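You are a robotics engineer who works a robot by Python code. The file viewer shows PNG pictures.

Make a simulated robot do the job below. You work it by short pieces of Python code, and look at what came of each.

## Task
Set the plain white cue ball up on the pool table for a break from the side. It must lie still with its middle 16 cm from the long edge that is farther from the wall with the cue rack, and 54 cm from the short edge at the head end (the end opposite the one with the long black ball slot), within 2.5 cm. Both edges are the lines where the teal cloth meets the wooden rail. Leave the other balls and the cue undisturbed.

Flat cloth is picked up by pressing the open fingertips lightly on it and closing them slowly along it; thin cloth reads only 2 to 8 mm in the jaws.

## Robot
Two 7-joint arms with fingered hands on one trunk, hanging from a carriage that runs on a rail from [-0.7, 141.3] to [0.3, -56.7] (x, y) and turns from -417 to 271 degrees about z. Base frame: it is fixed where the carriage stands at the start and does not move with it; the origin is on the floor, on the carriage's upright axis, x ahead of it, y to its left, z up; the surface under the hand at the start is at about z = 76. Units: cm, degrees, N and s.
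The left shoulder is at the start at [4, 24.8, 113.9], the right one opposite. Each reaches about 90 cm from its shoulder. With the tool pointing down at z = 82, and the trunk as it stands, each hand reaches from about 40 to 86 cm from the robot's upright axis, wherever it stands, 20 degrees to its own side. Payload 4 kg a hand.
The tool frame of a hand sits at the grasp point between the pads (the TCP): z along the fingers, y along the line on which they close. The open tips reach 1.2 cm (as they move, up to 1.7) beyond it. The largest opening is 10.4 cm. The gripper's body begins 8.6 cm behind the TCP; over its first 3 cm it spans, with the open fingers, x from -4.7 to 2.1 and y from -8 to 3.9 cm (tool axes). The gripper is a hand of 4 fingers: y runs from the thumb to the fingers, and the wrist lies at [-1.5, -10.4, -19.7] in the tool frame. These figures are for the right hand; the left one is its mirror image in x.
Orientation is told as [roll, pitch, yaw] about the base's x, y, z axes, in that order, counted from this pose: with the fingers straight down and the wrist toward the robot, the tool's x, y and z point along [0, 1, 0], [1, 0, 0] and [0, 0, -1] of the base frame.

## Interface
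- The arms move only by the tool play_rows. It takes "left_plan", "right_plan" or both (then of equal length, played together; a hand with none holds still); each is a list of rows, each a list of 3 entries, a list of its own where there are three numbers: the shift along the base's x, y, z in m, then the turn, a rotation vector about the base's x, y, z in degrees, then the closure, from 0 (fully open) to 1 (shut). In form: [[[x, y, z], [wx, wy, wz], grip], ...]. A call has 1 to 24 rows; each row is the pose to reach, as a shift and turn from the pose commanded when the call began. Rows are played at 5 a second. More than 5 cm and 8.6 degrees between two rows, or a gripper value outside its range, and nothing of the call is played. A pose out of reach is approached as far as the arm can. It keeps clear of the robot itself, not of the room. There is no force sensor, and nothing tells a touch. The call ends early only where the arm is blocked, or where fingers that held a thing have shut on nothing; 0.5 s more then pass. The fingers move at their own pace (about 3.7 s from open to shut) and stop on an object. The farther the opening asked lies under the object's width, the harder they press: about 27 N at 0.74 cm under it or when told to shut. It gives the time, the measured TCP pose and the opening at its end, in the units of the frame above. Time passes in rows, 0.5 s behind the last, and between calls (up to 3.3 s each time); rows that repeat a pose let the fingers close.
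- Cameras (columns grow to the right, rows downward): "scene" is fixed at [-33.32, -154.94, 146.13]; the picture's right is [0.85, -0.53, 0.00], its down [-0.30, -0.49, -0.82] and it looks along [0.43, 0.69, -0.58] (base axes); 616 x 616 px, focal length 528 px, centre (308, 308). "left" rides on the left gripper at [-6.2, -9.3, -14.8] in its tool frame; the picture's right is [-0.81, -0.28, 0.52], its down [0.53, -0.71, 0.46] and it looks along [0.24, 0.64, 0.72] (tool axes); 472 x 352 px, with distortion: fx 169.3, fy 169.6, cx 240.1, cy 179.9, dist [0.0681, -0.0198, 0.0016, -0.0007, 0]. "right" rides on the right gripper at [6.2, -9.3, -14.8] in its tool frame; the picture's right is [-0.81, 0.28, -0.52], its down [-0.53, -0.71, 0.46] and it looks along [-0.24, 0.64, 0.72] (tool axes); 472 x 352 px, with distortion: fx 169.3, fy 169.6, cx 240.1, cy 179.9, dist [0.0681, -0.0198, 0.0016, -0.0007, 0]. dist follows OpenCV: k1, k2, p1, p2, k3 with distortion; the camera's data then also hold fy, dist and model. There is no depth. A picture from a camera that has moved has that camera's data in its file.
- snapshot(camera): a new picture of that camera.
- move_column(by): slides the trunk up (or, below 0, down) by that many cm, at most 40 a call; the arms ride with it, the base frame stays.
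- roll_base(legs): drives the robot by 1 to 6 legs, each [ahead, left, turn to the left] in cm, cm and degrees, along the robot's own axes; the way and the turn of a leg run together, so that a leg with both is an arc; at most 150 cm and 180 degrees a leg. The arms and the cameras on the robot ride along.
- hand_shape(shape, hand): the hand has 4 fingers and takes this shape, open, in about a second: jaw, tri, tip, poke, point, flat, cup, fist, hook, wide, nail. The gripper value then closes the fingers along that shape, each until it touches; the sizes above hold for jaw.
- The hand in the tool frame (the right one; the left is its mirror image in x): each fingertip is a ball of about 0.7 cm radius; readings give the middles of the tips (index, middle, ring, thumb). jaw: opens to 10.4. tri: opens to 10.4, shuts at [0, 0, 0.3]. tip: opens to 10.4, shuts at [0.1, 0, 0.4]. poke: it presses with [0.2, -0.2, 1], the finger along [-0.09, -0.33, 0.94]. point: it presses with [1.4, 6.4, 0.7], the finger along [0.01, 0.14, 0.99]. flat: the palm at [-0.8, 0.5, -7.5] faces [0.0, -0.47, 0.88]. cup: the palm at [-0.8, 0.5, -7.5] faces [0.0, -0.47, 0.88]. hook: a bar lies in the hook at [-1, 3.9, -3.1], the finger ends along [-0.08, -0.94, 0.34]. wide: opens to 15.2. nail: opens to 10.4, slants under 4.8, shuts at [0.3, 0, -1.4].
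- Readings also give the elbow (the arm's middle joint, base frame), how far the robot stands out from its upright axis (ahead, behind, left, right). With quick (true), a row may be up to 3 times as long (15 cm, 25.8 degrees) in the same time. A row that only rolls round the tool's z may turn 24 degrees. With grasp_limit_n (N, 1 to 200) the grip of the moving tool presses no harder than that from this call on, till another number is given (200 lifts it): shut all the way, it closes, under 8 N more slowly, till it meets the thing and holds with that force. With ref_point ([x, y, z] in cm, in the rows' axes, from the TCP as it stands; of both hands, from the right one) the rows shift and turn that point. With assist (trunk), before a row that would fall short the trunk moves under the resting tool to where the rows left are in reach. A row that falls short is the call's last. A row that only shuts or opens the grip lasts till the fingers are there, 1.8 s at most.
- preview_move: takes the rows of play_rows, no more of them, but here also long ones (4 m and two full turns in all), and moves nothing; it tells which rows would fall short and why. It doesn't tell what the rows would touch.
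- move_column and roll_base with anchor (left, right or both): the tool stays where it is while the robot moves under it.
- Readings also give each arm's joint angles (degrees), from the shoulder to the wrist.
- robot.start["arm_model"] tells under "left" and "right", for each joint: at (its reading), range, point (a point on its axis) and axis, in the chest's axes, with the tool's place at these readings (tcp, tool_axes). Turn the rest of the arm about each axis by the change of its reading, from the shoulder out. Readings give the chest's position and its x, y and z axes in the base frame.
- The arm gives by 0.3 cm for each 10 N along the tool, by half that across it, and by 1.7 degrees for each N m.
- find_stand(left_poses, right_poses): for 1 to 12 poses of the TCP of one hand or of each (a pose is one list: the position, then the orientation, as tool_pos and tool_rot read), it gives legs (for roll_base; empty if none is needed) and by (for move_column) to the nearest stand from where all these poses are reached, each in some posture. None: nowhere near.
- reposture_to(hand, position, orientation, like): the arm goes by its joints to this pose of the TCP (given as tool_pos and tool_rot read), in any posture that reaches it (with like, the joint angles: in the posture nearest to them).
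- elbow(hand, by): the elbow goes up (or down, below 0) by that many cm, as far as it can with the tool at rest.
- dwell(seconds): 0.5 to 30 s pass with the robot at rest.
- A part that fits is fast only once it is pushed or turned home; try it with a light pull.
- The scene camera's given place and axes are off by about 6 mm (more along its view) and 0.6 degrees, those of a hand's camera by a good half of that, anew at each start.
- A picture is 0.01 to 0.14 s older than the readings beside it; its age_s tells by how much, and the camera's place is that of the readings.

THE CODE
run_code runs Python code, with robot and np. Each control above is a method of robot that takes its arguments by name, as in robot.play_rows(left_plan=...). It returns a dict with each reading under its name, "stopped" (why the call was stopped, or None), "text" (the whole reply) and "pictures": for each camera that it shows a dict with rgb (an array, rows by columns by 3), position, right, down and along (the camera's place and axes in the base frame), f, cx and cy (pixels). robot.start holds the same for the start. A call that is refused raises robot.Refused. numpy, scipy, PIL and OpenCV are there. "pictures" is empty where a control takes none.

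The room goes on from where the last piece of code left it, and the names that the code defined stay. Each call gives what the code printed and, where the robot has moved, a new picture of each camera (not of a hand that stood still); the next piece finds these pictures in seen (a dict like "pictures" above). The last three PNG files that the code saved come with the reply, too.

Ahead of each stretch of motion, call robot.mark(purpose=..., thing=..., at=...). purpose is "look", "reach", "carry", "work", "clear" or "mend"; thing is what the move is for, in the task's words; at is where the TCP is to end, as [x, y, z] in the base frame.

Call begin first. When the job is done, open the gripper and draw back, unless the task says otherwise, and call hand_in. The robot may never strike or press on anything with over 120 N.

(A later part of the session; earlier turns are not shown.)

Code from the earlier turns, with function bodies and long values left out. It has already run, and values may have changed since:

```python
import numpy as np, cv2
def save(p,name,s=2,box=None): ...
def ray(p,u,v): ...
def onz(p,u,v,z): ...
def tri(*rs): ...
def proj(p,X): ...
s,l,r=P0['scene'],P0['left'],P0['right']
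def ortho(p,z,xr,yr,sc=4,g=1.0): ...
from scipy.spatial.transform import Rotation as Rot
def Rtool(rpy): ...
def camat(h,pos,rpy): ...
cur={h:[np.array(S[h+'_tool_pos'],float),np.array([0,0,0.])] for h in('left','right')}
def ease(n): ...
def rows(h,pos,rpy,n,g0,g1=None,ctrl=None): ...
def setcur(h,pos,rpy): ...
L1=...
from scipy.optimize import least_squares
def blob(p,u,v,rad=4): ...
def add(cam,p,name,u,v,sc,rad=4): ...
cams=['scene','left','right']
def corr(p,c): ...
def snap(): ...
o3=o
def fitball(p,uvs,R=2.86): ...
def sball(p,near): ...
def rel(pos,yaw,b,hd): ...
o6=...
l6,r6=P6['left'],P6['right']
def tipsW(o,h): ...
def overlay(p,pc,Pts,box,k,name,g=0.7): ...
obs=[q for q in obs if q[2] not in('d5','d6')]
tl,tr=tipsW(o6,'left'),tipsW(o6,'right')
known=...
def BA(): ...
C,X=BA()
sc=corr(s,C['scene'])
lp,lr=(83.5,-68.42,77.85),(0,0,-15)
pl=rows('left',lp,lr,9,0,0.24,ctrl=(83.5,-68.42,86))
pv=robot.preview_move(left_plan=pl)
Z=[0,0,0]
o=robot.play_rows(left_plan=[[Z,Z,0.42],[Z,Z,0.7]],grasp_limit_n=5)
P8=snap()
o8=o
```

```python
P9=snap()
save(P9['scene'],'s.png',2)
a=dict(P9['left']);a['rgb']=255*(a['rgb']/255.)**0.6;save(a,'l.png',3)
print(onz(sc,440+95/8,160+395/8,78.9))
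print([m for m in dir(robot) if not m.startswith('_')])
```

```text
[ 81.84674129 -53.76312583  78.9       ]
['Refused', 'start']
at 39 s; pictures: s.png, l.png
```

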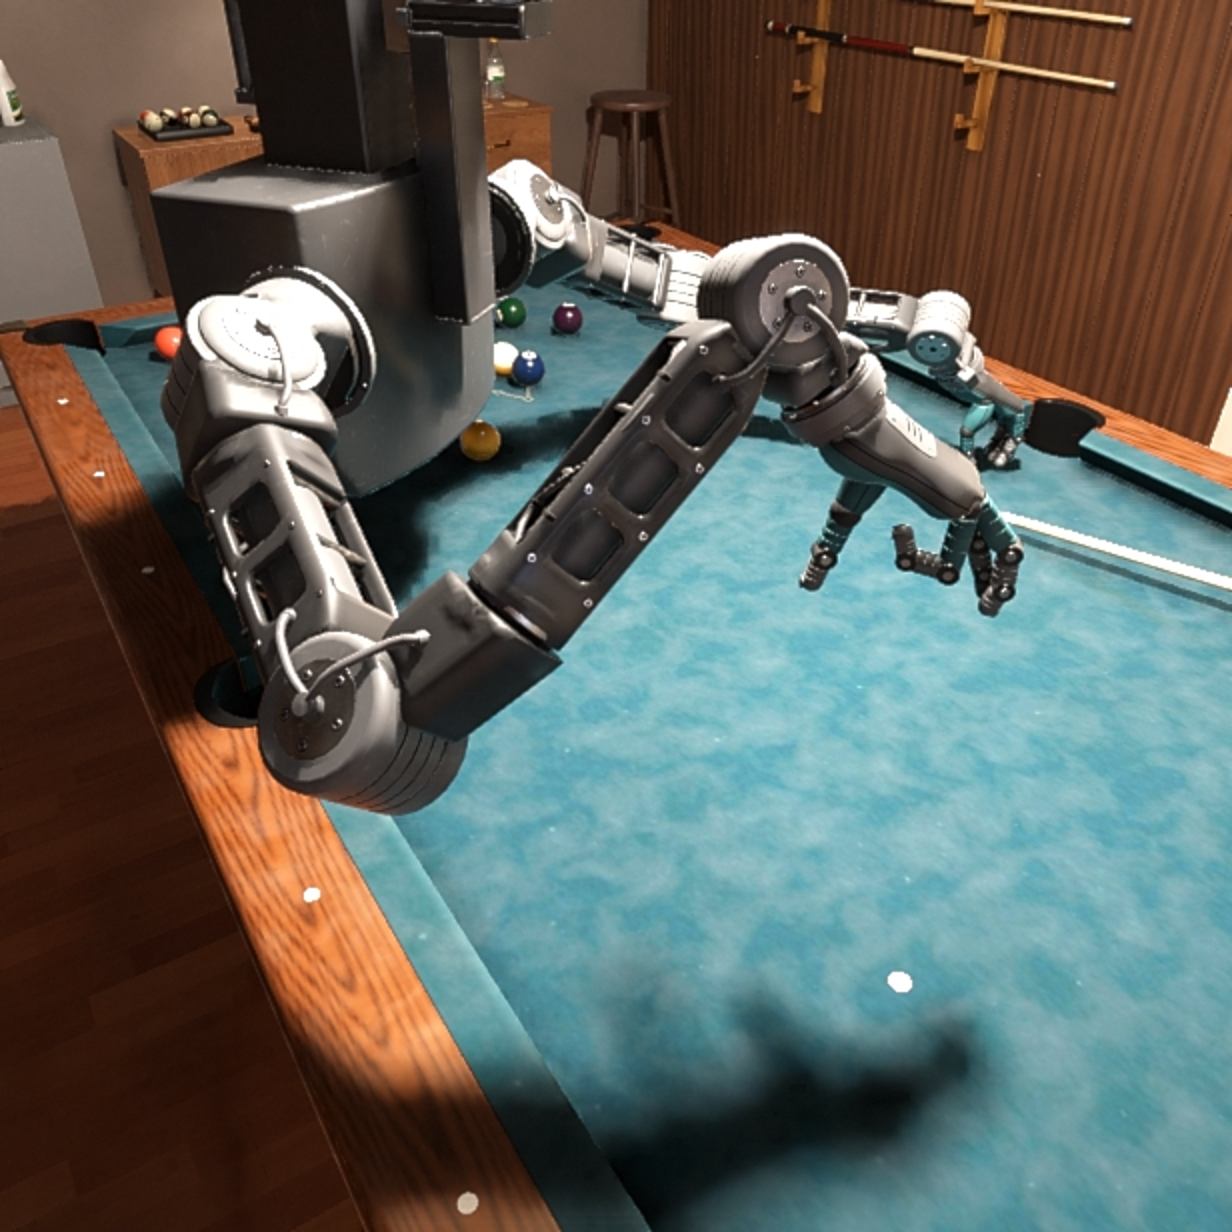

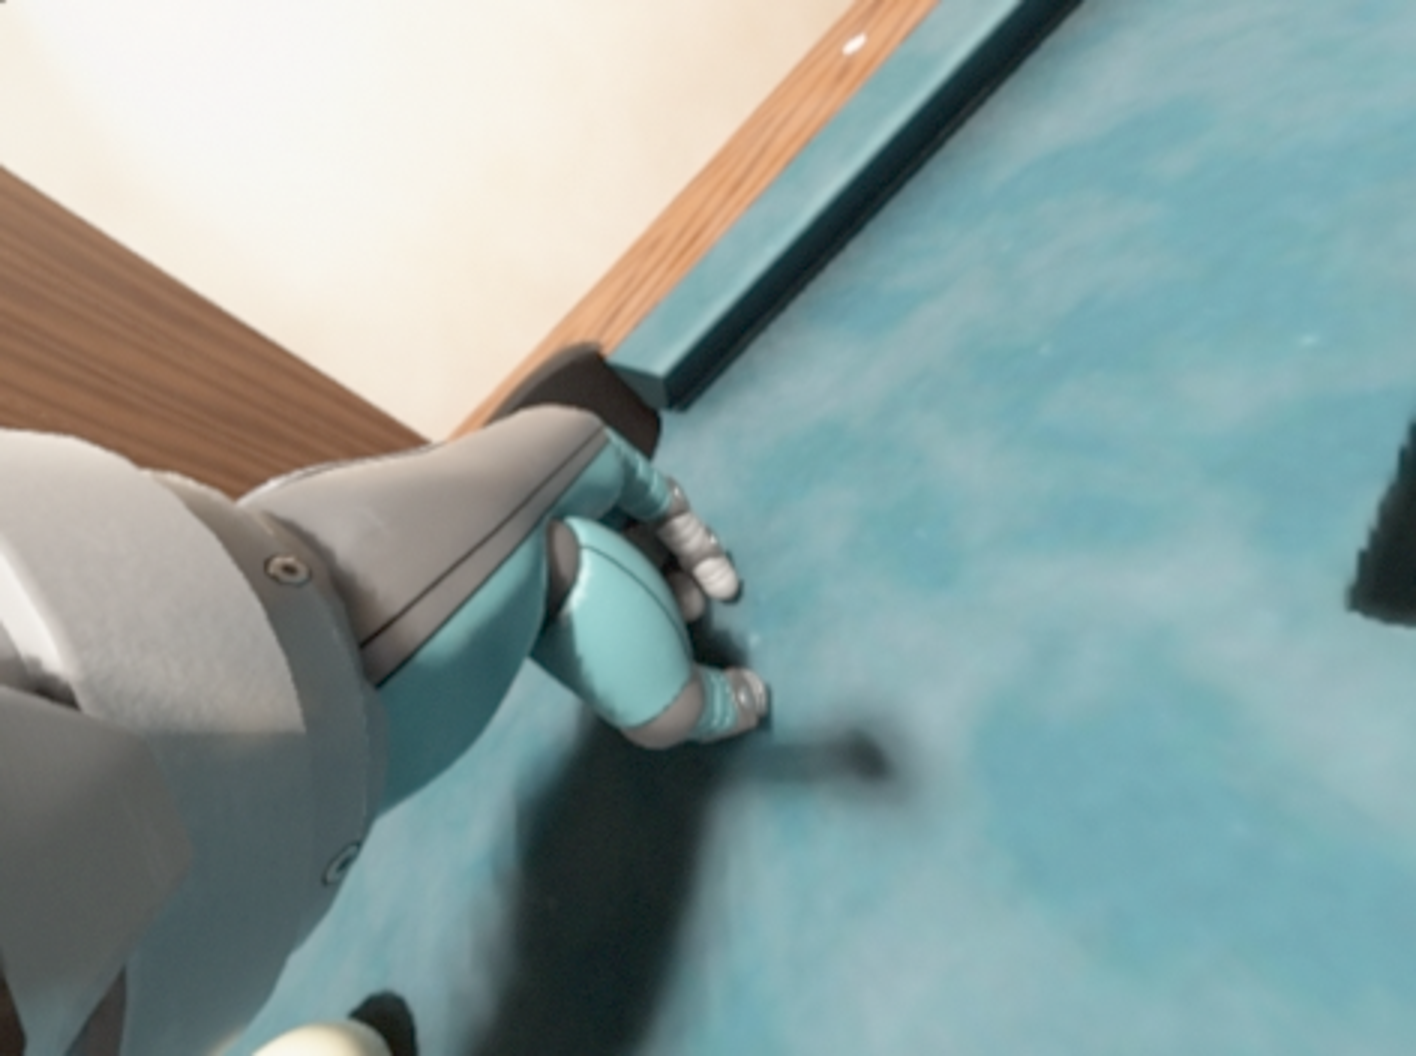

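```python
def fitball_z(p,uvs,x0,z=78.87,R=2.86):
    rs=[ray(p,u,v) for u,v in uvs]
    so=least_squares(lambda x:[np.linalg.norm(np.cross(np.r_[x,z]-a,d))-R for a,d in rs],x0)
    return np.r_[so.x,z],np.abs(so.fun).max()
B,e=fitball_z(corr(P9['left'],C['left']),np.array([(252,1054),(285,1033),(330,1020),(370,1030),(391,1054)])/3,[81,-47]);print(B,e)
st=robot.snapshot(camera='left');save(st['pictures']['left'],'l.png',6,(50,280,200,352))
setcur('left',o8['left_tool_pos'],o8['left_tool_rot'])
for pos,yaw in [((85,-43,86),-30),((84.5,-43.5,79),-30),((62,-70,79),-32),((41,-95,79),-36)]:
    print(pos,robot.preview_move(left_plan=rows('left',pos,(0,0,yaw),4,0.7))['text'])
```

```text
[ 80.39786095 -47.83722391  78.87      ] 0.030917185745546583
(85, -43, 86) every row is in reach
left fingertips at the last pose, as now bent (base frame): [[86.7, -44.6, 85.7], [87.6, -43.1, 85.7], [88.4, -41.8, 86.1], [83.0, -41.7, 85.8]]
(84.5, -43.5, 79) every row is in reach
left fingertips at the last pose, as now bent (base frame): [[86.2, -45.1, 78.7], [87.1, -43.6, 78.7], [87.9, -42.3, 79.1], [82.5, -42.2, 78.8]]
(62, -70, 79) every row is in reach
left fingertips at the last pose, as now bent (base frame): [[63.7, -71.7, 78.7], [64.6, -70.2, 78.7], [65.4, -68.9, 79.1], [60.0, -68.7, 78.8]]
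(41, -95, 79) every row is in reach
left fingertips at the last pose, as now bent (base frame): [[42.6, -96.8, 78.7], [43.6, -95.4, 78.7], [44.5, -94.1, 79.1], [39.1, -93.5, 78.8]]
at 41 s; pictures: scene, l.png
```

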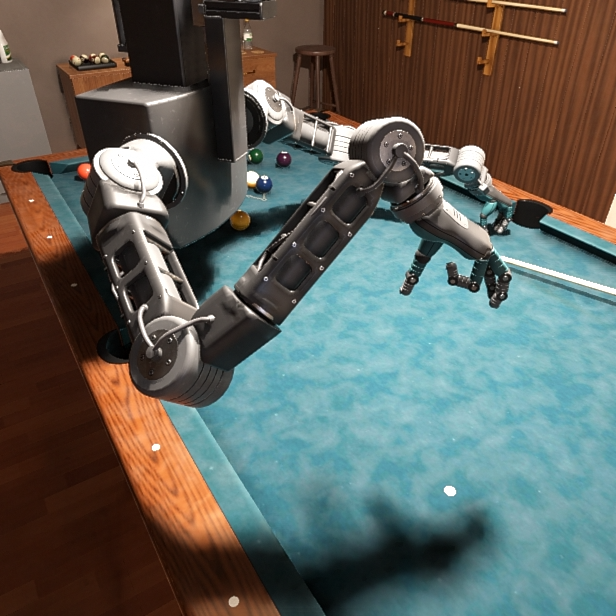

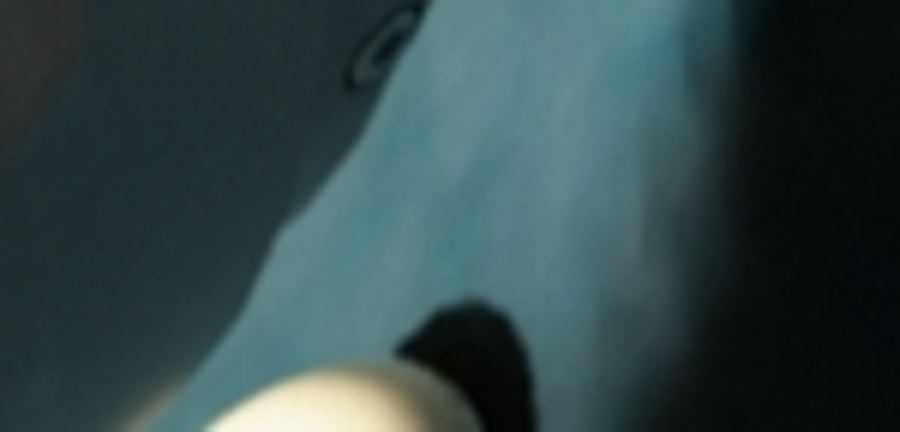

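```python
def mkrows(h,Ps,Es,g):
    p0,e0=cur[h];R=Rot.from_euler('xyz',e0,degrees=True).inv();g=np.broadcast_to(g,len(Ps))
    return [[[float(v) for v in (np.array(p)-p0)/100],[float(v) for v in (Rot.from_euler('xyz',e,degrees=True)*R).as_rotvec(degrees=True)],float(gg)] for p,e,gg in zip(Ps,Es,g)]
def bez(Q,t):
    Q=np.array(Q,float);t=np.asarray(t)[:,None]
    return (1-t)**3*Q[0]+3*t*(1-t)**2*Q[1]+3*t*t*(1-t)*Q[2]+t**3*Q[3]
t=ease(14);Ps=bez([cur['left'][0],(85,-62,89),(88,-37.5,91),(84.9,-42.4,78.9)],t)
Es=cur['left'][1]+t[:,None]*(np.array([0,0,-32])-cur['left'][1])
ft=np.array(o8['left_fingertips'])
cl=[np.linalg.norm(p+ft@Rtool(e).T-B,axis=1).min()-3.56 for p,e in zip(Ps,Es)];print(np.round(cl,1))
pl=mkrows('left',Ps,Es,0.7);pv=robot.preview_move(left_plan=pl);print(pv['text'])
if 'every row is in reach' in pv['text'] and min(cl)>2:
    robot.mark(purpose='mend',thing='white cue ball',at=[float(v) for v in Ps[-1]])
    o=robot.play_rows(left_plan=pl);setcur('left',Ps[-1],Es[-1]);print(o['text'])
    P10=snap();o10=o
    overlay(P10['left'],corr(P10['left'],C['left']),np.vstack([tipsW(o,'left'),B]),(180,130,380,290),6,'l.png')
```

```text
[15.2 14.  12.2 10.1  8.1  6.3  5.3  5.1  5.3  5.5  5.4  4.9  4.3  3.7]
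every row is in reach
left fingertips at the last pose, as now bent (base frame): [[86.6, -44.1, 78.6], [87.5, -42.6, 78.6], [88.3, -41.3, 79.0], [82.9, -41.1, 78.7]]
clock: 46.6
left_tool_pos: [84.79, -42.1, 79.02]
left_tool_rot: [-0.3, -0.1, -31.9]
left_finger_gap: 3.24
left_shape: jaw
left_fingertips: [[-0.56, 2.3, 0.39], [1.14, 2.17, 0.39], [2.66, 2.26, 0.01], [0.01, -2.47, 0.29]]
left_joint angles: [18.9, 99.0, -56.3, 75.6, 121.4, -20.6, -15.2]
left_elbow: [48.43, -25.11, 116.76]
right_tool_pos: [15.42, -114.49, 106.03]
right_tool_rot: [0.0, -0.2, -42.1]
right_finger_gap: 9.74
right_shape: tri
right_fingertips: [[0.9, 5.86, 0.32], [-0.87, 6.0, 0.38], [-2.52, -0.74, -5.46], [-0.02, -5.92, 0.18]]
right_joint angles: [57.4, 44.0, -29.1, 112.6, 54.6, -100.8, 30.6]
right_elbow: [-20.11, -105.48, 102.84]
left joints allow a turn about the tool's z of: [0.0, 0.0]
trunk travel left (down, up): [-42.1, 34.2]
robot x, y, heading: [0.22, -56.25, -51.8]
stands out: [62.8, 9.4, 80.9, 54.6]
chest position: [0.31, -56.43, 113.87]
chest axes: [[0.6164, -0.7874, 0.0], [0.7874, 0.6164, 0.0], [0.0, 0.0, 1.0]]
at 47 s; pictures: scene, left, l.png
```

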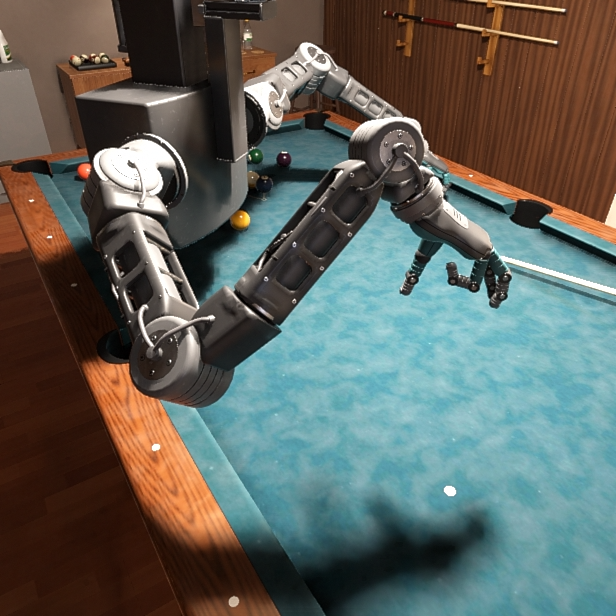

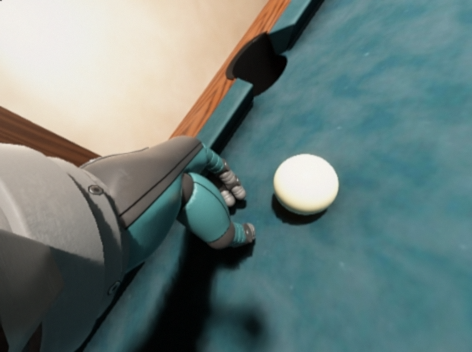

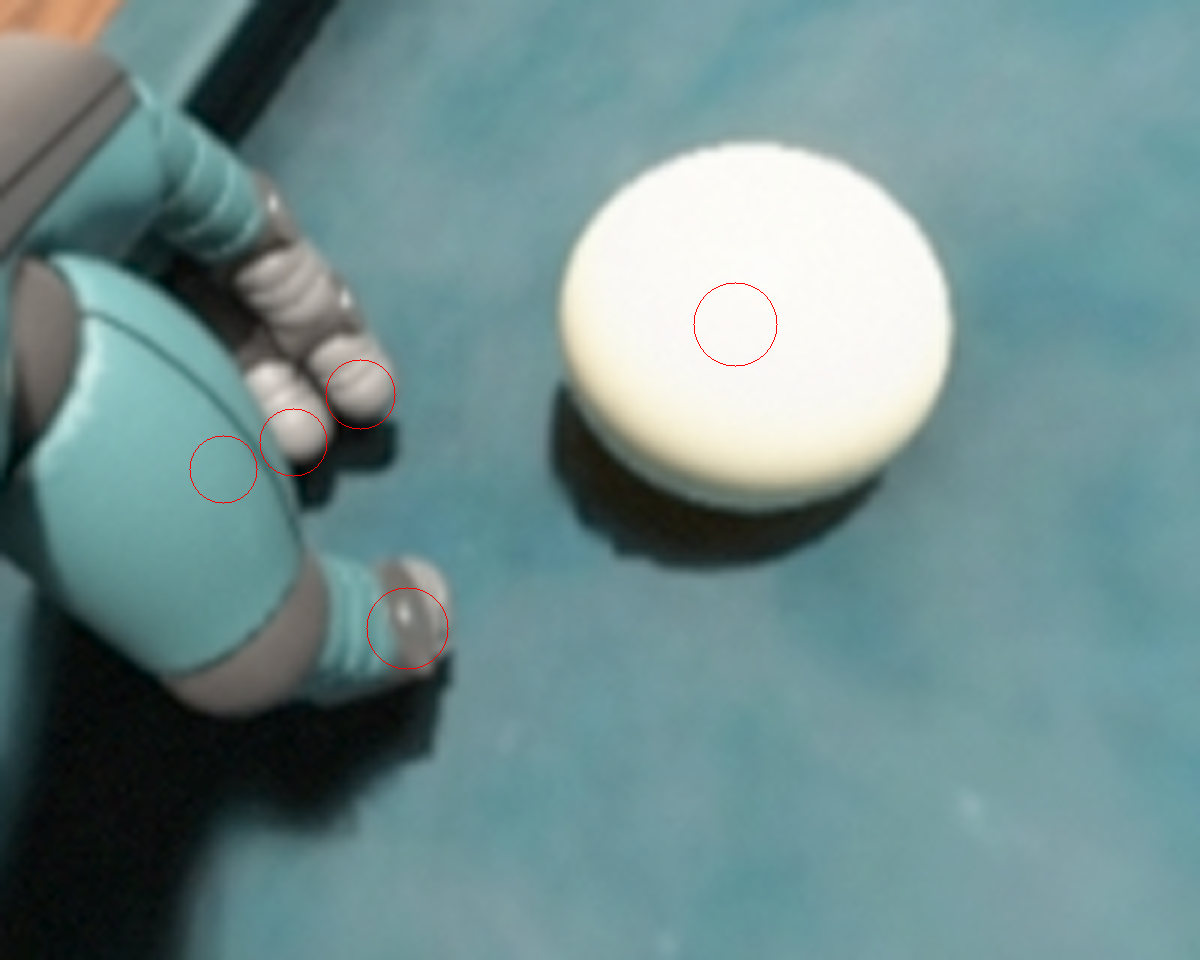

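```python
from scipy.ndimage import map_coordinates
def autoball(p,cam,guess,show=None):
    pc=corr(p,C[cam]);im=np.asarray(p['rgb']).astype(float);red=im[...,0]
    m=((im[...,0]>120)&(im[...,1]>110)&(im[...,0]>=im[...,2]-6)&(im[...,1]>0.85*im[...,0])).astype('uint8')
    m=cv2.morphologyEx(m,cv2.MORPH_OPEN,np.ones((7,7),'uint8'))
    n,lab,st,ce=cv2.connectedComponentsWithStats(m);g=proj(pc,guess)[0]
    ar=np.pi*(2.86*pc['f']/((np.array(guess)-pc['position'])@pc['along']))**2
    i=min([i for i in range(1,n) if .3*ar<st[i,4]<4*ar],key=lambda i:np.linalg.norm(ce[i]-g))
    Bq=onz(pc,*(ce[i]+.5),78.87)
    for w in(0.3,0.15,0.1):
        d=Bq-pc['position'];d/=np.linalg.norm(d);a=np.cross(d,[0,0,1]);a/=np.linalg.norm(a);b=np.cross(a,d);E=[]
        for th in np.radians(np.arange(-20,201,10)):
            uv=proj(pc,Bq+np.linspace(1-w,1+w,41)[:,None]*2.88*(np.cos(th)*a+np.sin(th)*b))
            v=map_coordinates(red,[uv[:,1]-.5,uv[:,0]-.5],order=3,mode='nearest');k=np.argmin(np.gradient(v))
            if v[0]-v[-1]>25:E.append(uv[k])
        rs=[ray(pc,*e) for e in E]
        so=least_squares(lambda x:[np.linalg.norm(np.cross(np.r_[x,78.87]-a_,d_))-2.86 for a_,d_ in rs],Bq[:2],loss='soft_l1',f_scale=.05);Bq=np.r_[so.x,78.87]
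    return Bq,float(so.fun.std()),len(E),fitball(pc,E)[0]
B,*e=autoball(P10['left'],'left',B);print(B,e)
def u(a):return np.array([np.cos(np.radians(a)),np.sin(np.radians(a)),0])
def prof(L,n=24,acc=8,dec=6):
    T=n*.2;tt=(np.arange(n)+.5)*.2
    for vm in np.arange(1,30,.02):
        v=np.minimum(np.minimum(acc*tt+1,vm),dec*(T-tt))
        if v.sum()*.2>=L:break
    sdist=np.cumsum(v)*.2;print('vmax',round(v.max()*L/sdist[-1],1),'scale',round(L/sdist[-1],2));return sdist/sdist[-1]
end=B+u(-130)*(27-3.0);end[2]=78.9;p0=cur['left'][0]
print('side offset',np.cross(u(-130),B-p0)[2])
t=prof(np.linalg.norm(end-p0),acc=5);Ps=p0+t[:,None]*(end-p0);Es=np.tile([0,0,-32.],(24,1))
pl=mkrows('left',Ps,Es,0.7);pv=robot.preview_move(left_plan=pl);print(pv['text'])
if 'every row is in reach' in pv['text'] and abs(np.cross(u(-130),B-p0)[2])<0.8:
    robot.mark(purpose='carry',thing='white cue ball',at=[float(v) for v in end])
    o=robot.play_rows(left_plan=pl);setcur('left',Ps[-1],Es[-1]);print(o['text'])
    P11=snap();o11=o
    B,*e=autoball(P11['left'],'left',end+3*u(-130));print(B,e,Rtool(o['left_tool_rot']).T@(B-o['left_tool_pos']))
    save(P11['left'],'l.png',3)
```

```text
[ 80.30372771 -47.88641883  78.87      ] [0.08632759554017529, 23, array([ 80.64495183, -48.20721128,  78.32755674])]
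side offset 0.005653199099210582
vmax 9.7 scale 1.0
every row is in reach
left fingertips at the last pose, as now bent (base frame): [[66.6, -67.9, 78.6], [67.5, -66.5, 78.6], [68.3, -65.1, 79.0], [62.9, -64.9, 78.7]]
clock: 54.2
left_tool_pos: [65.08, -66.19, 78.91]
left_tool_rot: [-0.3, -0.1, -31.9]
left_finger_gap: 3.23
left_shape: jaw
left_fingertips: [[-0.56, 2.3, 0.39], [1.14, 2.17, 0.39], [2.66, 2.26, 0.01], [0.01, -2.47, 0.29]]
left_joint angles: [13.3, 86.7, -36.7, 116.9, 39.4, -51.4, 69.3]
left_elbow: [49.41, -26.75, 111.09]
right_tool_pos: [15.43, -114.49, 106.03]
right_tool_rot: [0.0, -0.2, -42.1]
right_finger_gap: 9.74
right_shape: tri
right_fingertips: [[0.9, 5.86, 0.32], [-0.87, 6.0, 0.38], [-2.52, -0.74, -5.46], [-0.02, -5.92, 0.18]]
right_joint angles: [57.4, 44.0, -29.1, 112.6, 54.6, -100.8, 30.6]
right_elbow: [-20.11, -105.48, 102.84]
left joints allow a turn about the tool's z of: [30.0, -120.0]
trunk travel left (down, up): [-42.1, 34.2]
robot x, y, heading: [0.22, -56.25, -51.8]
stands out: [62.8, 9.4, 64.0, 54.6]
chest position: [0.31, -56.44, 113.91]
chest axes: [[0.6164, -0.7874, 0.0], [0.7874, 0.6164, 0.0], [0.0, 0.0, 1.0]]
[ 62.88128375 -68.7260194   78.87      ] [0.027287838200704673, 23, array([ 63.03946932, -68.77114338,  78.68768882])] [-3.31464456 -0.52658699  0.05643712]
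at 55 s; pictures: scene, left, l.png
```

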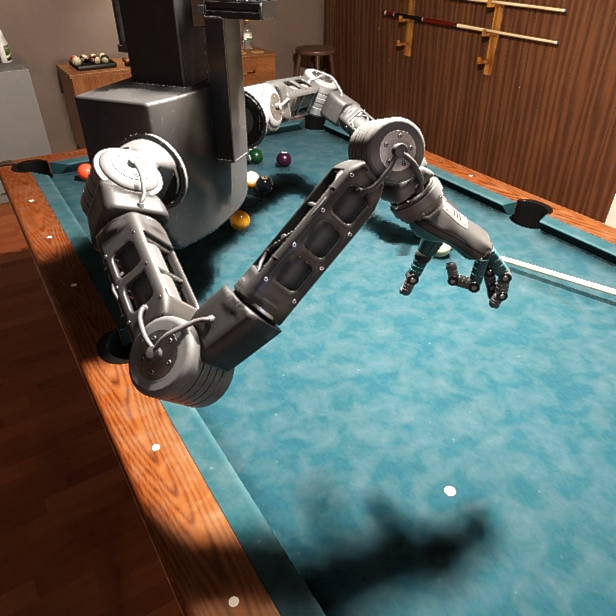

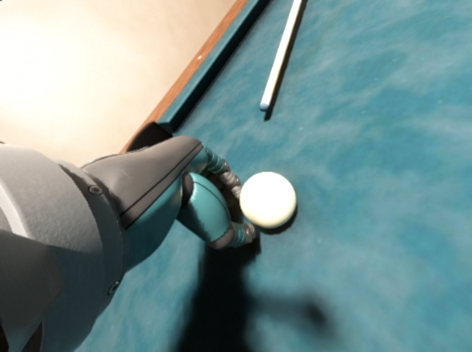

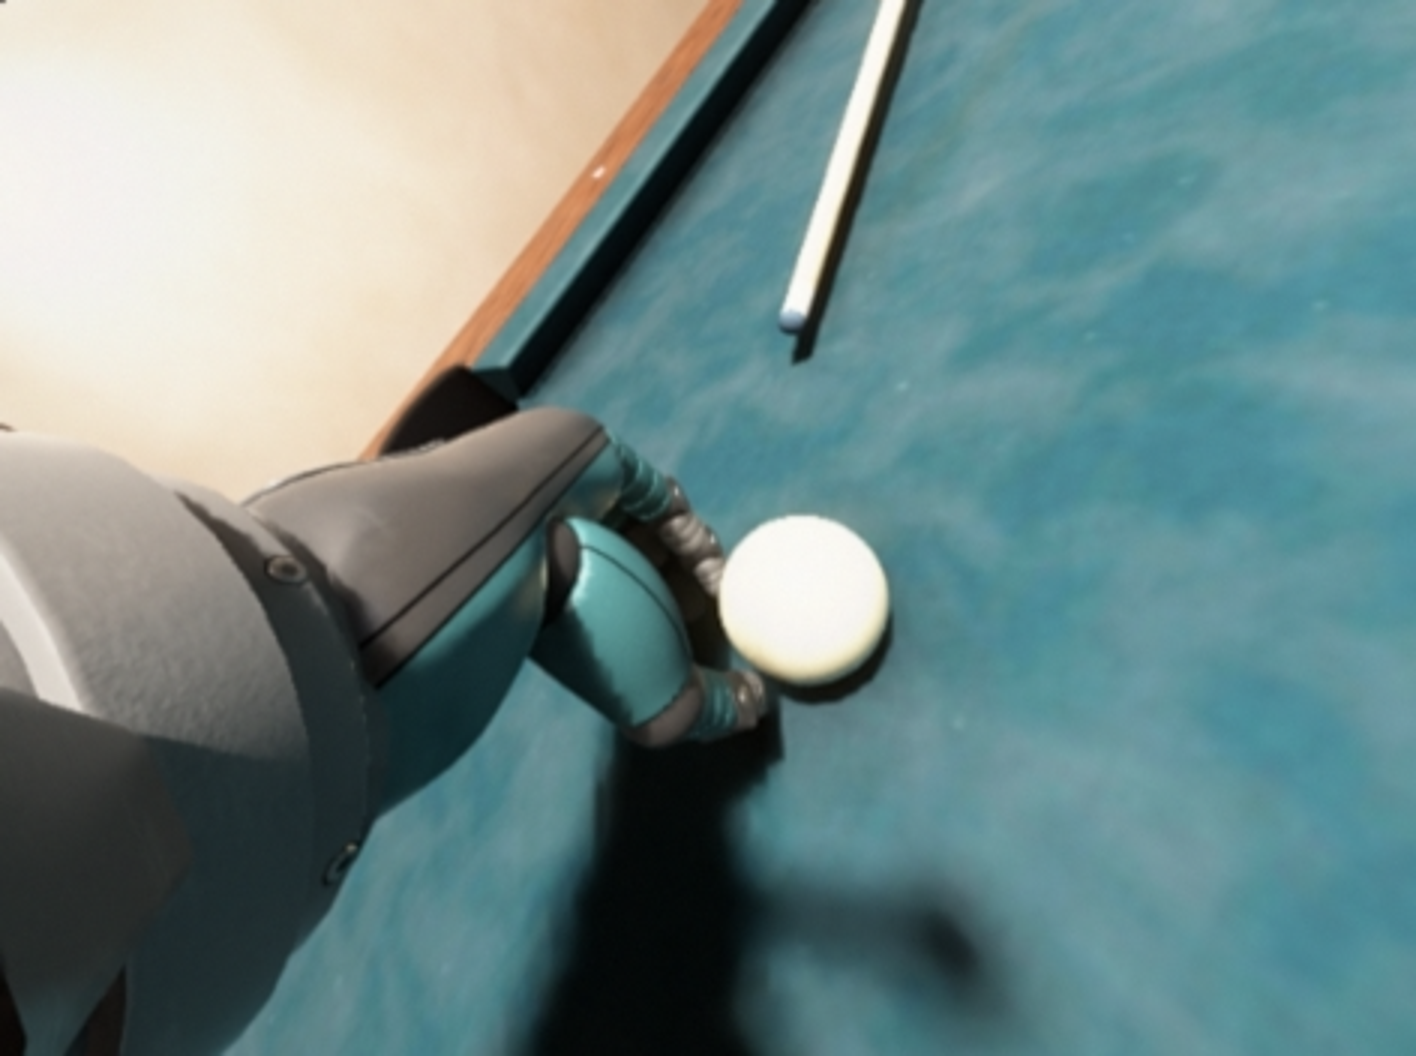

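```python
VB=np.array([-3.1,-0.5,0])
def pushpath(B0,B1,a0,a1,acc=10,dec=6.3,n=24):
    L=np.linalg.norm(B1-B0);tt=np.linspace(0,1,400);Q=bez([B0,B0+u(a0)*L/3,B1-u(a1)*L/3,B1],tt)
    sl=np.r_[0,np.cumsum(np.linalg.norm(np.diff(Q,axis=0),axis=1))];G=np.gradient(Q,axis=0);ang=np.degrees(np.unwrap(np.arctan2(G[:,1],G[:,0])))
    f=prof(sl[-1],n,acc,dec);sq=f*sl[-1]
    Bs=np.stack([np.interp(sq,sl,Q[:,i]) for i in range(3)],1)
    y0=cur['left'][1][2];yaw=y0+(a1+99-y0)*f**1.5
    print('V misalignment',np.round(np.interp(sq,sl,ang)+99-yaw)[::3])
    Es=np.stack([0*yaw,0*yaw,yaw],1);Ps=np.array([b-Rtool(e)@VB for b,e in zip(Bs,Es)]);Ps[:,2]=78.9
    return Ps,Es
# reach at the end of the last stretch, for two headings (preview only)
for hd in(-100,-108):
    Rz=Rot.from_euler('z',-51.9-hd,degrees=True);b0=np.array([.25,-56.4,0])
    print(hd,robot.preview_move(left_plan=rows('left',Rz.apply(np.array([-.5,-127.4,78.9])-b0)+b0,(0,0,-60-51.9-hd),6,0.7))['text'][:200])
B=autoball(robot.snapshot(camera='left')['pictures']['left'],'left',B)[0];print(B)
B0=cur['left'][0]+Rtool(cur['left'][1])@VB
Ps,Es=pushpath(B0,np.array([33.,-106,78.9]),-130,-138)
pl=mkrows('left',Ps,Es,0.7);pv=robot.preview_move(left_plan=pl);print(pv['text'])
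if 'every row is in reach' in pv['text'] and np.linalg.norm(B-B0)<1:
    robot.mark(purpose='carry',thing='white cue ball',at=[float(v) for v in Ps[-1]])
    o=robot.play_rows(left_plan=pl);setcur('left',Ps[-1],Es[-1]);print(o['text'])
    P12=snap();o12=o
    B,*e=autoball(P12['left'],'left',[33,-106,78.9]);print(B,e,Rtool(o['left_tool_rot']).T@(B-o['left_tool_pos']))
```

```text
-100 every row is in reach
left fingertips at the last pose, as now bent (base frame): [[54.8, -105.4, 78.6], [55.1, -103.7, 78.6], [55.5, -102.1, 79.0], [50.3, -103.8, 78.7]]
-108 every row is in reach
left fingertips at the last pose, as now bent (base frame): [[61.1, -97.3, 78.6], [61.2, -95.6, 78.6], [61.3, -94.0, 79.0], [56.4, -96.4, 78.7]]
[ 62.88882232 -68.73285187  78.87      ]
vmax 18.9 scale 1.03
V misalignment [1. 3. 6. 8. 7. 4. 2. 0.]
every row is in reach
left fingertips at the last pose, as now bent (base frame): [[36.8, -105.8, 78.6], [37.9, -104.4, 78.6], [38.9, -103.2, 79.0], [33.5, -102.3, 78.7]]
clock: 62.6
left_tool_pos: [35.21, -104.02, 79.14]
left_tool_rot: [0.0, 0.1, -38.7]
left_finger_gap: 3.23
left_shape: jaw
left_fingertips: [[-0.56, 2.3, 0.39], [1.14, 2.17, 0.39], [2.66, 2.26, 0.01], [0.01, -2.47, 0.29]]
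left_joint angles: [47.0, 6.7, -59.2, 83.7, 8.4, -90.5, 67.9]
left_elbow: [38.85, -63.02, 92.74]
right_tool_pos: [15.42, -114.48, 106.02]
right_tool_rot: [0.0, -0.2, -42.1]
right_finger_gap: 9.74
right_shape: tri
right_fingertips: [[0.9, 5.86, 0.32], [-0.87, 6.0, 0.38], [-2.52, -0.74, -5.46], [-0.02, -5.92, 0.18]]
right_joint angles: [57.3, 44.0, -29.1, 112.6, 54.6, -100.8, 30.6]
right_elbow: [-20.11, -105.48, 102.84]
left joints allow a turn about the tool's z of: [140.0, -80.0]
trunk travel left (down, up): [-42.1, 34.2]
robot x, y, heading: [0.22, -56.25, -51.8]
stands out: [64.8, 9.4, 33.5, 54.6]
chest position: [0.3, -56.44, 113.92]
chest axes: [[0.6164, -0.7874, 0.0], [0.7874, 0.6164, 0.0], [0.0, 0.0, 1.0]]
[  32.96006312 -106.92150555   78.87      ] [0.024436715663829836, 19, array([  33.04124512, -106.95735145,   78.77675646])] [-3.67117967  0.05869704  0.26989797]
at 63 s; pictures: scene, left
```

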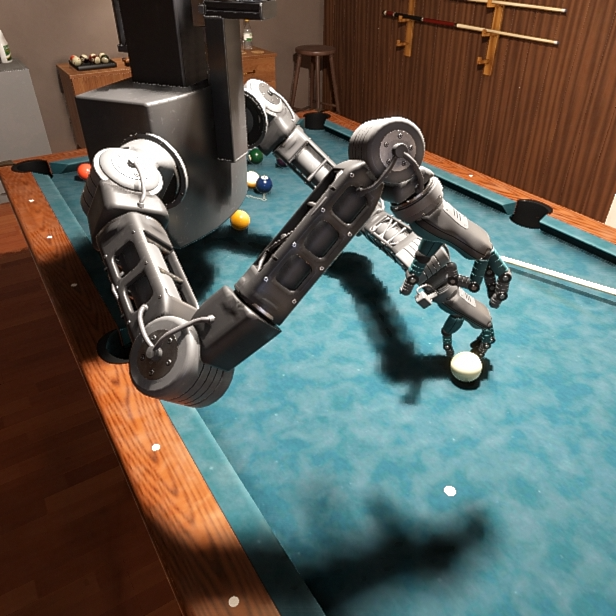

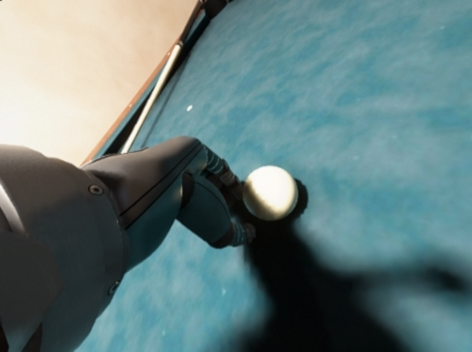

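```python
hd=-106;Rz=Rot.from_euler('z',-51.9-hd,degrees=True)
pv=robot.preview_move(left_plan=mkrows('left',[Rz.apply(np.array(p)-b0)+b0-[0,0,8] for p in(cur['left'][0],[18,-118,78.9],[-.5,-127.4,78.9])],[(0,0,y-51.9-hd) for y in(-39,-46,-60)],0.7));print(pv['text'])
if 'every row is in reach' in pv['text']:
    robot.mark(purpose='carry',thing='white cue ball',at=[-0.5,-127.4,78.9])
    o=robot.move_column(by=8,anchor='left');print(o['stopped'],o['left_tool_pos'],o['left_elbow'])
    if o['stopped'] is None:
        o=robot.roll_base(legs=[[0,0,-54]],anchor='left');print(o['text'])
    P13=snap();o13=o
    save(P13['scene'],'s.png',2);save(P13['right'],'r.png',3)
```

```text
every row is in reach
left fingertips at the last pose, as now bent (base frame): [[59.6, -99.4, 70.6], [59.8, -97.7, 70.6], [59.9, -96.1, 71.0], [55.0, -98.3, 70.7]]
None [35.27, -103.96, 79.03] [37.29, -62.16, 99.07]
clock: 74.9
left_tool_pos: [35.93, -103.42, 79.14]
left_tool_rot: [-0.2, -0.1, -38.1]
left_finger_gap: 3.23
left_shape: jaw
left_fingertips: [[-0.56, 2.3, 0.39], [1.14, 2.17, 0.39], [2.66, 2.26, 0.01], [0.01, -2.47, 0.29]]
left_joint angles: [-6.8, 81.2, -31.3, 123.4, 24.0, -80.8, 120.3]
left_elbow: [53.51, -76.93, 115.32]
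right_tool_pos: [-37.01, -103.35, 113.93]
right_tool_rot: [0.0, -0.2, -95.1]
right_finger_gap: 9.74
right_shape: tri
right_fingertips: [[0.9, 5.86, 0.32], [-0.87, 6.0, 0.38], [-2.52, -0.74, -5.46], [-0.02, -5.92, 0.18]]
right_joint angles: [57.1, 44.0, -29.0, 112.7, 54.5, -100.7, 30.6]
right_elbow: [-51.2, -69.55, 110.98]
trunk travel left (down, up): [-50.2, 26.1]
robot x, y, heading: [0.38, -56.07, -104.9]
stands out: [62.8, 9.4, 64.1, 54.6]
chest position: [0.3, -56.31, 122.02]
chest axes: [[-0.2606, -0.9654, 0.0], [0.9654, -0.2606, -0.0001], [0.0001, 0.0, 1.0]]
at 75 s; pictures: scene, right, left, s.png, r.png
```

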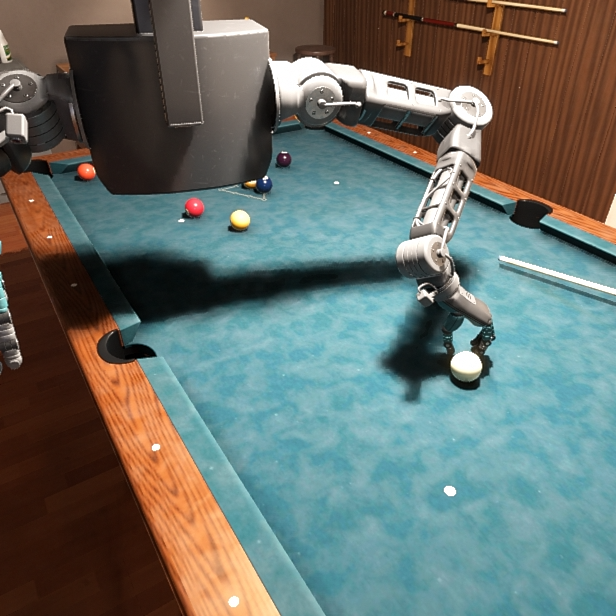

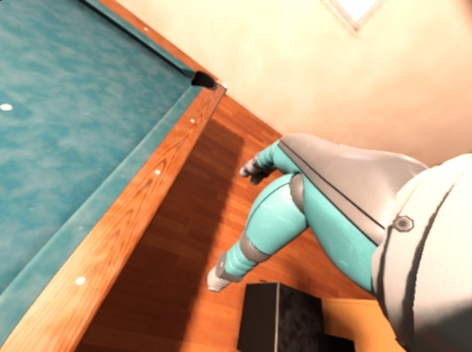

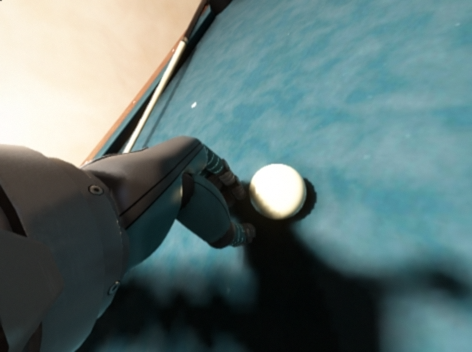

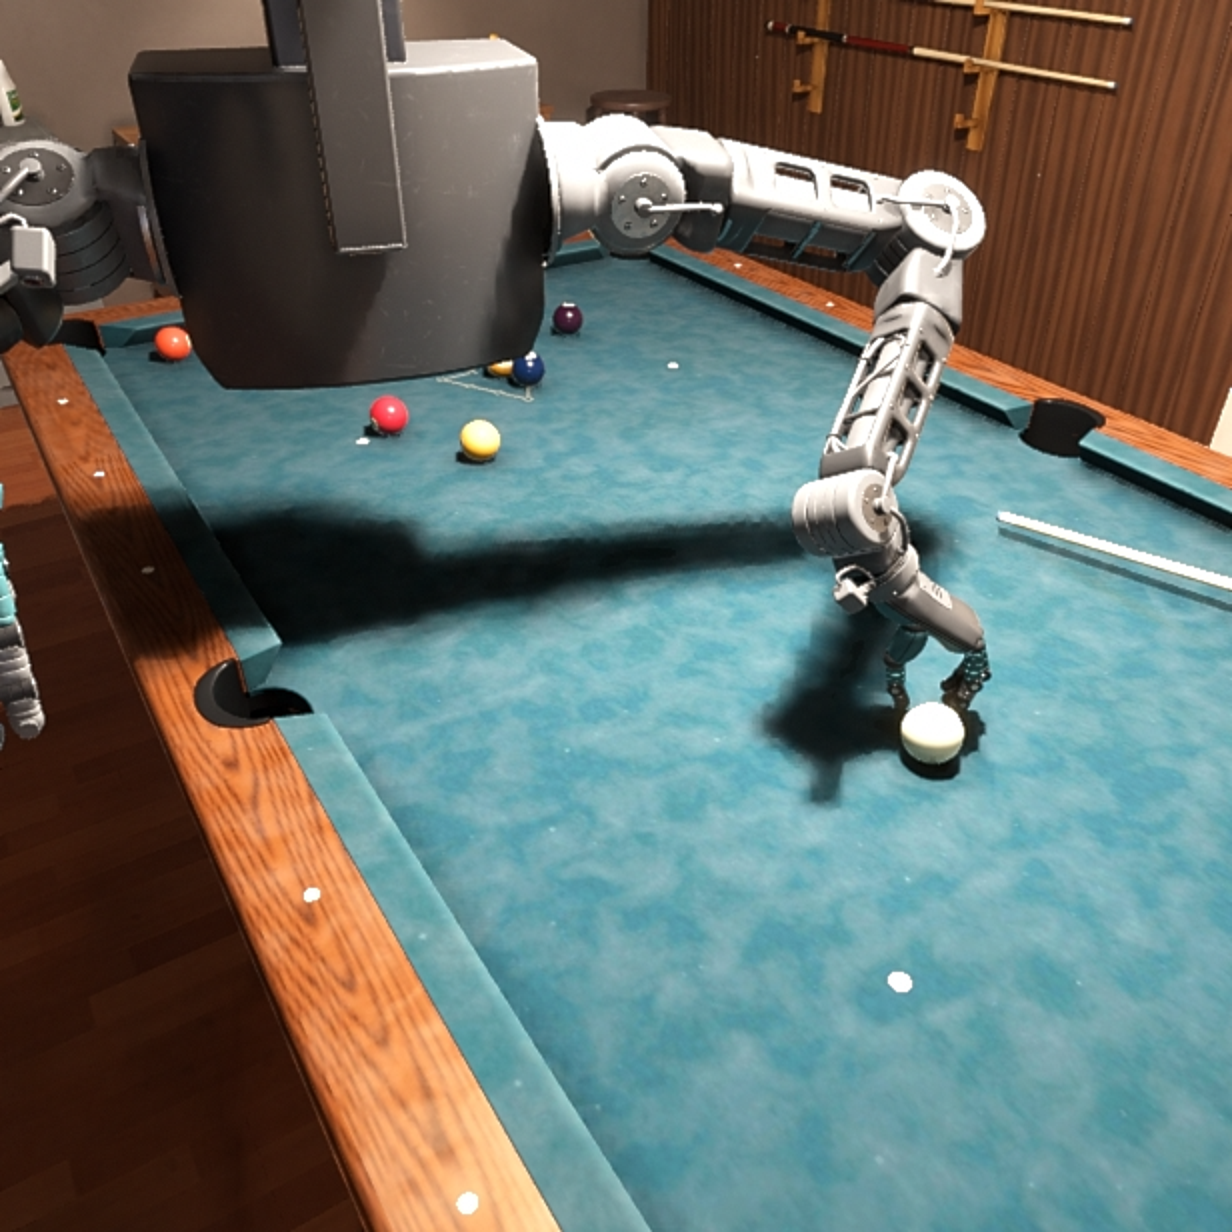

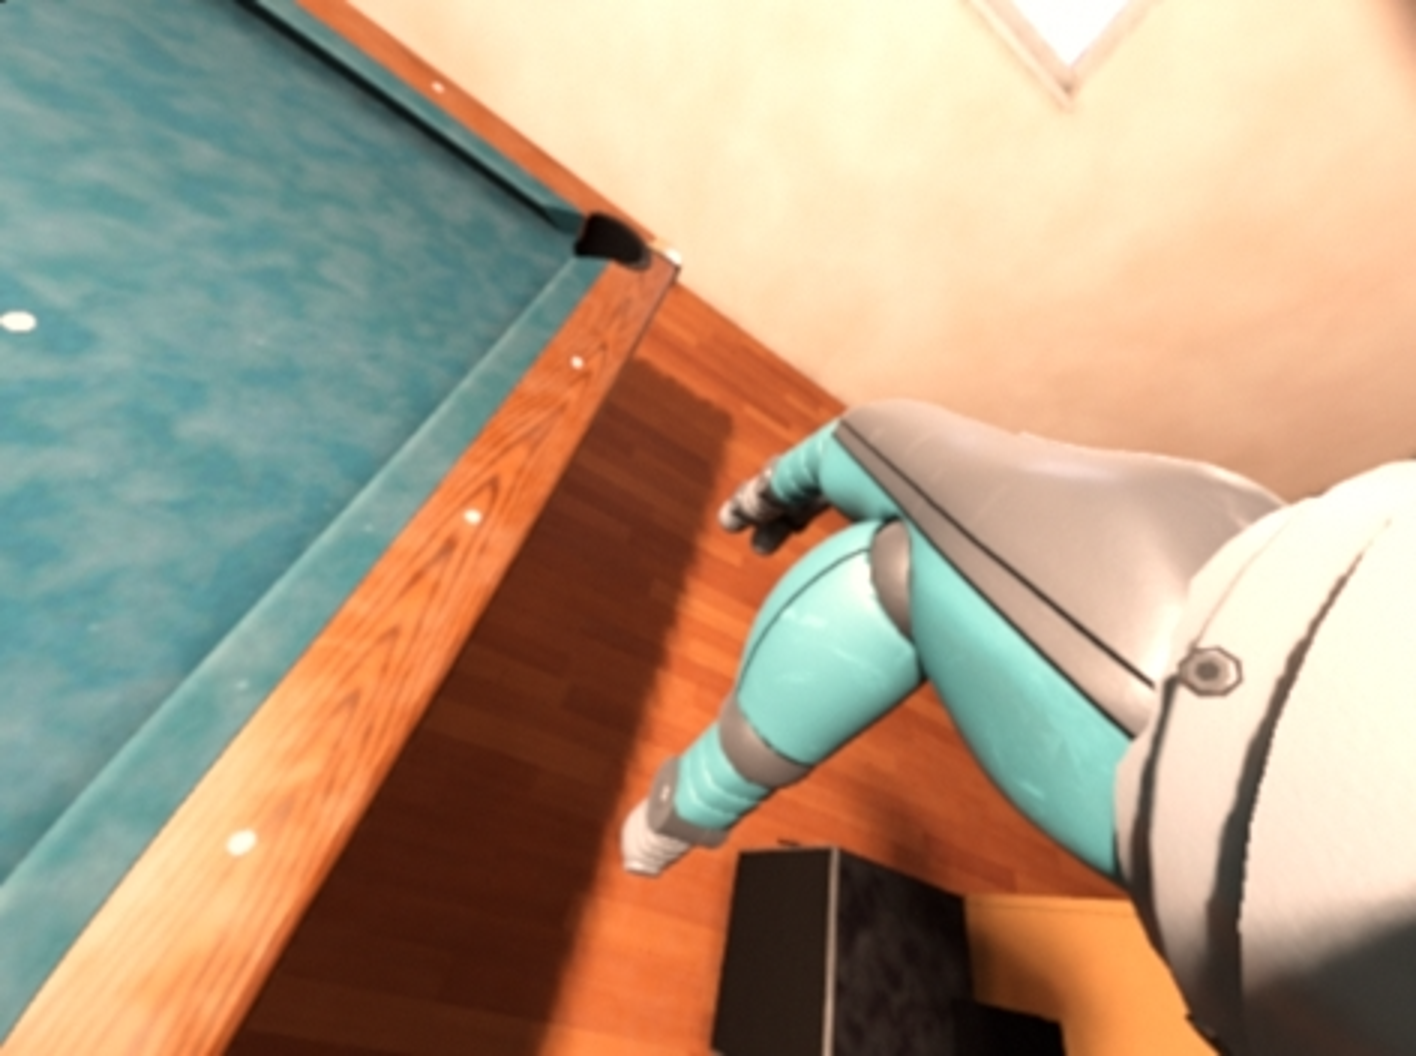

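```python
r13=P13['right'];l13=P13['left']
add('right',r13,'sp3',18,321.5,3,0);add('right',r13,'dn5',241.5,842.5,3,0);add('right',r13,'dn6',471.5,516.5,3,0)
add('scene',s,'dn5',311.5,894.5,2,0);add('scene',s,'dn6',467.5,1203,2,0)
Bl=autoball(l13,'left',B);Bs=autoball(P13['scene'],'scene',B);print(Bl,Bs)
add('left',l13,'ball3',*proj(corr(l13,C['left']),Bl[3])[0],1,0);add('scene',s,'ball3',932.5,733,2,0)
C,X=BA()
for k,v in {**C,**X}.items():print(k,v.round(2))
sc=corr(s,C['scene']);zr=X['dn6'][2]
def edge(p,cam,axis,c0,vals):
    pc=corr(p,C[cam]);im=np.asarray(p['rgb']).astype(float);d=im[...,0]-im[...,2];out=[]
    for v in vals:
        w=np.linspace(c0-3,c0+3,121);Q=np.stack([w,0*w+v,0*w+zr],1) if axis==0 else np.stack([0*w+v,w,0*w+zr],1)
        uv=proj(pc,Q);f=map_coordinates(d,[uv[:,1]-.5,uv[:,0]-.5],order=1)
        out.append(Q[np.argmin(np.abs(f-(f[:12].mean()+f[-12:].mean())/2))][:2])
    return np.array(out)
eL=edge(s,'scene',0,-20,[0,-20,-40,-55,-80,-100,-115,-125]);eL2=edge(r13,'right',0,-20,[-90,-110,-128,-150,-170])
eH=edge(r13,'right',1,-183.5,[-8,0,8,16,24]);eH2=edge(r6,'right',1,-183.5,[60,68,76,84]);eF=edge(l,'left',1,48.5,[48,55,62]);eF2=edge(L1,'left',1,48.5,[45,55,65,75])
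for e in(eL,eL2,eH,eH2,eF,eF2):print(e.round(2).tolist())
rc=corr(r13,C['right']);print(onz(rc,577/3,362/3,zr),onz(rc,438/3,87/3,zr))
print([onz(sc,a/2,b/2,zr).round(2) for a,b in[(63,401),(99,474),(148,570)]])
```

```text
(array([  33.17111527, -107.01338967,   78.87      ]), 0.06498584953196297, 23, array([  33.21838198, -107.04940477,   78.78295636])) (array([  33.05907088, -106.88942421,   78.87      ]), 0.04740474169566915, 23, array([  32.40007625, -107.36425228,   79.49335227]))
res 0.5065118465509784 0.1576347759231369 z [76.02363415 80.20288787] [-0.3  0.2  0.4 -0.5 -0.3 -0.7  0.1  0.5 -0.2 -0.3  0.6 -0.8  1.  -0.2
 -0.5 -0.7 -0.5  0.1  0.1 -0.1 -0.4  0.6]
scene [ 0.13  0.36  0.    0.15  0.19 -0.23]
left [-0.07  0.12  0.08  0.03 -0.06 -0.54]
right [ 0.07 -0.04  0.14  0.06  0.02  0.53]
ball [69.49 -3.   78.9 ]
ball2 [ 83.62 -68.    78.92]
ball3 [  33.06 -106.97   78.89]
d1 [104.39  16.51  80.22]
d2 [104.51 -11.44  80.2 ]
d3 [104.63 -39.4   80.2 ]
d6 [ 105.17 -123.22   80.2 ]
dn5 [-24.   -95.76  80.21]
dn6 [ -23.83 -123.65   80.2 ]
e1 [67.76 52.91 80.19]
sp2 [ 68.59 -12.08  76.  ]
sp3 [  12.35 -124.31   76.02]
t1 [243.67  36.88 115.3 ]
t2 [242.95  36.63 100.42]
[[-20.6, 0.0], [-20.4, -20.0], [-20.25, -40.0], [-20.2, -55.0], [-20.05, -80.0], [-19.95, -100.0], [-19.85, -115.0], [-19.85, -125.0]]
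[[-20.0, -90.0], [-19.95, -110.0], [-19.85, -128.0], [-19.75, -150.0], [-19.55, -170.0]]
[[-8.0, -183.75], [0.0, -183.75], [8.0, -183.75], [16.0, -183.55], [24.0, -183.6]]
[[60.0, -183.85], [68.0, -183.7], [76.0, -183.8], [84.0, -183.75]]
[[48.0, 48.7], [55.0, 48.65], [62.0, 48.7]]
[[45.0, 48.8], [55.0, 48.85], [65.0, 48.85], [75.0, 48.9]]
[ -23.66699436 -151.76717107   80.20200267] [  13.09559921 -188.07325172   80.20200267]
[array([-24.53,  16.08,  80.2 ]), array([-24.48, -11.89,  80.2 ]), array([-24.27, -39.92,  80.2 ])]
at 75 s; pictures: none, as the robot has not moved
```

```python
T=np.array([-3.83,-129.8,78.9])
setcur('left',o13['left_tool_pos'],o13['left_tool_rot'])
B0=cur['left'][0]+Rtool(cur['left'][1])@VB;B0[2]=78.9;print(B0,X['ball3'])
Ps,Es=pushpath(B0,T-0.4*u(-153),-137,-153,acc=9)
pl=mkrows('left',Ps,Es,0.7);pv=robot.preview_move(left_plan=pl);print(pv['text'])
if 'every row is in reach' in pv['text']:
    robot.mark(purpose='carry',thing='white cue ball',at=[float(v) for v in Ps[-1]])
    o=robot.play_rows(left_plan=pl);setcur('left',Ps[-1],Es[-1]);print(o['text'])
    P14=snap();o14=o
    for c in('left','scene'):print(c,autoball(P14[c],c,T))
```

```text
[  33.62371867 -105.55095458   78.9       ] [  33.05933257 -106.97268988   78.88711364]
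vmax 16.7 scale 1.0
V misalignment [-0. -2. -4. -5. -5. -3. -1. -0.]
every row is in reach
left fingertips at the last pose, as now bent (base frame): [[0.2, -130.4, 78.5], [1.6, -129.4, 78.5], [2.9, -128.5, 78.9], [-2.1, -126.3, 78.6]]
clock: 82.5
left_tool_pos: [-0.63, -128.18, 78.92]
left_tool_rot: [0.1, 0.2, -53.9]
left_finger_gap: 3.25
left_shape: jaw
left_fingertips: [[-0.56, 2.3, 0.39], [1.14, 2.17, 0.39], [2.66, 2.26, 0.01], [0.01, -2.47, 0.29]]
left_joint angles: [52.2, 7.4, -52.2, 49.2, 5.5, -81.6, 86.0]
left_elbow: [17.75, -93.12, 103.62]
right_tool_pos: [-37.0, -103.37, 113.94]
right_tool_rot: [0.0, -0.2, -95.1]
right_finger_gap: 9.74
right_shape: tri
right_fingertips: [[0.9, 5.86, 0.32], [-0.87, 6.0, 0.38], [-2.52, -0.74, -5.46], [-0.02, -5.92, 0.18]]
right_joint angles: [57.1, 44.0, -29.0, 112.7, 54.5, -100.7, 30.6]
right_elbow: [-51.15, -69.3, 111.12]
left joints allow a turn about the tool's z of: [120.0, -20.0]
trunk travel left (down, up): [-50.2, 26.1]
robot x, y, heading: [0.38, -56.07, -104.9]
stands out: [73.9, 9.4, 34.9, 54.6]
chest position: [0.3, -56.32, 122.05]
chest axes: [[-0.2604, -0.9655, 0.0001], [0.9655, -0.2604, -0.0001], [0.0001, 0.0001, 1.0]]
Traceback (most recent call last):
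  File "code25", line 11, in <module>
    for c in('left','scene'):print(c,autoball(P14[c],c,T))
                                     ~~~~~~~~^^^^^^^^^^^^
  File "code21", line 9, in autoball
    i=min([i for i in range(1,n) if .3*ar<st[i,4]<4*ar],key=lambda i:np.linalg.norm(ce[i]-g))
ValueError: min() iterable argument is empty
at 83 s; pictures: scene, left
```

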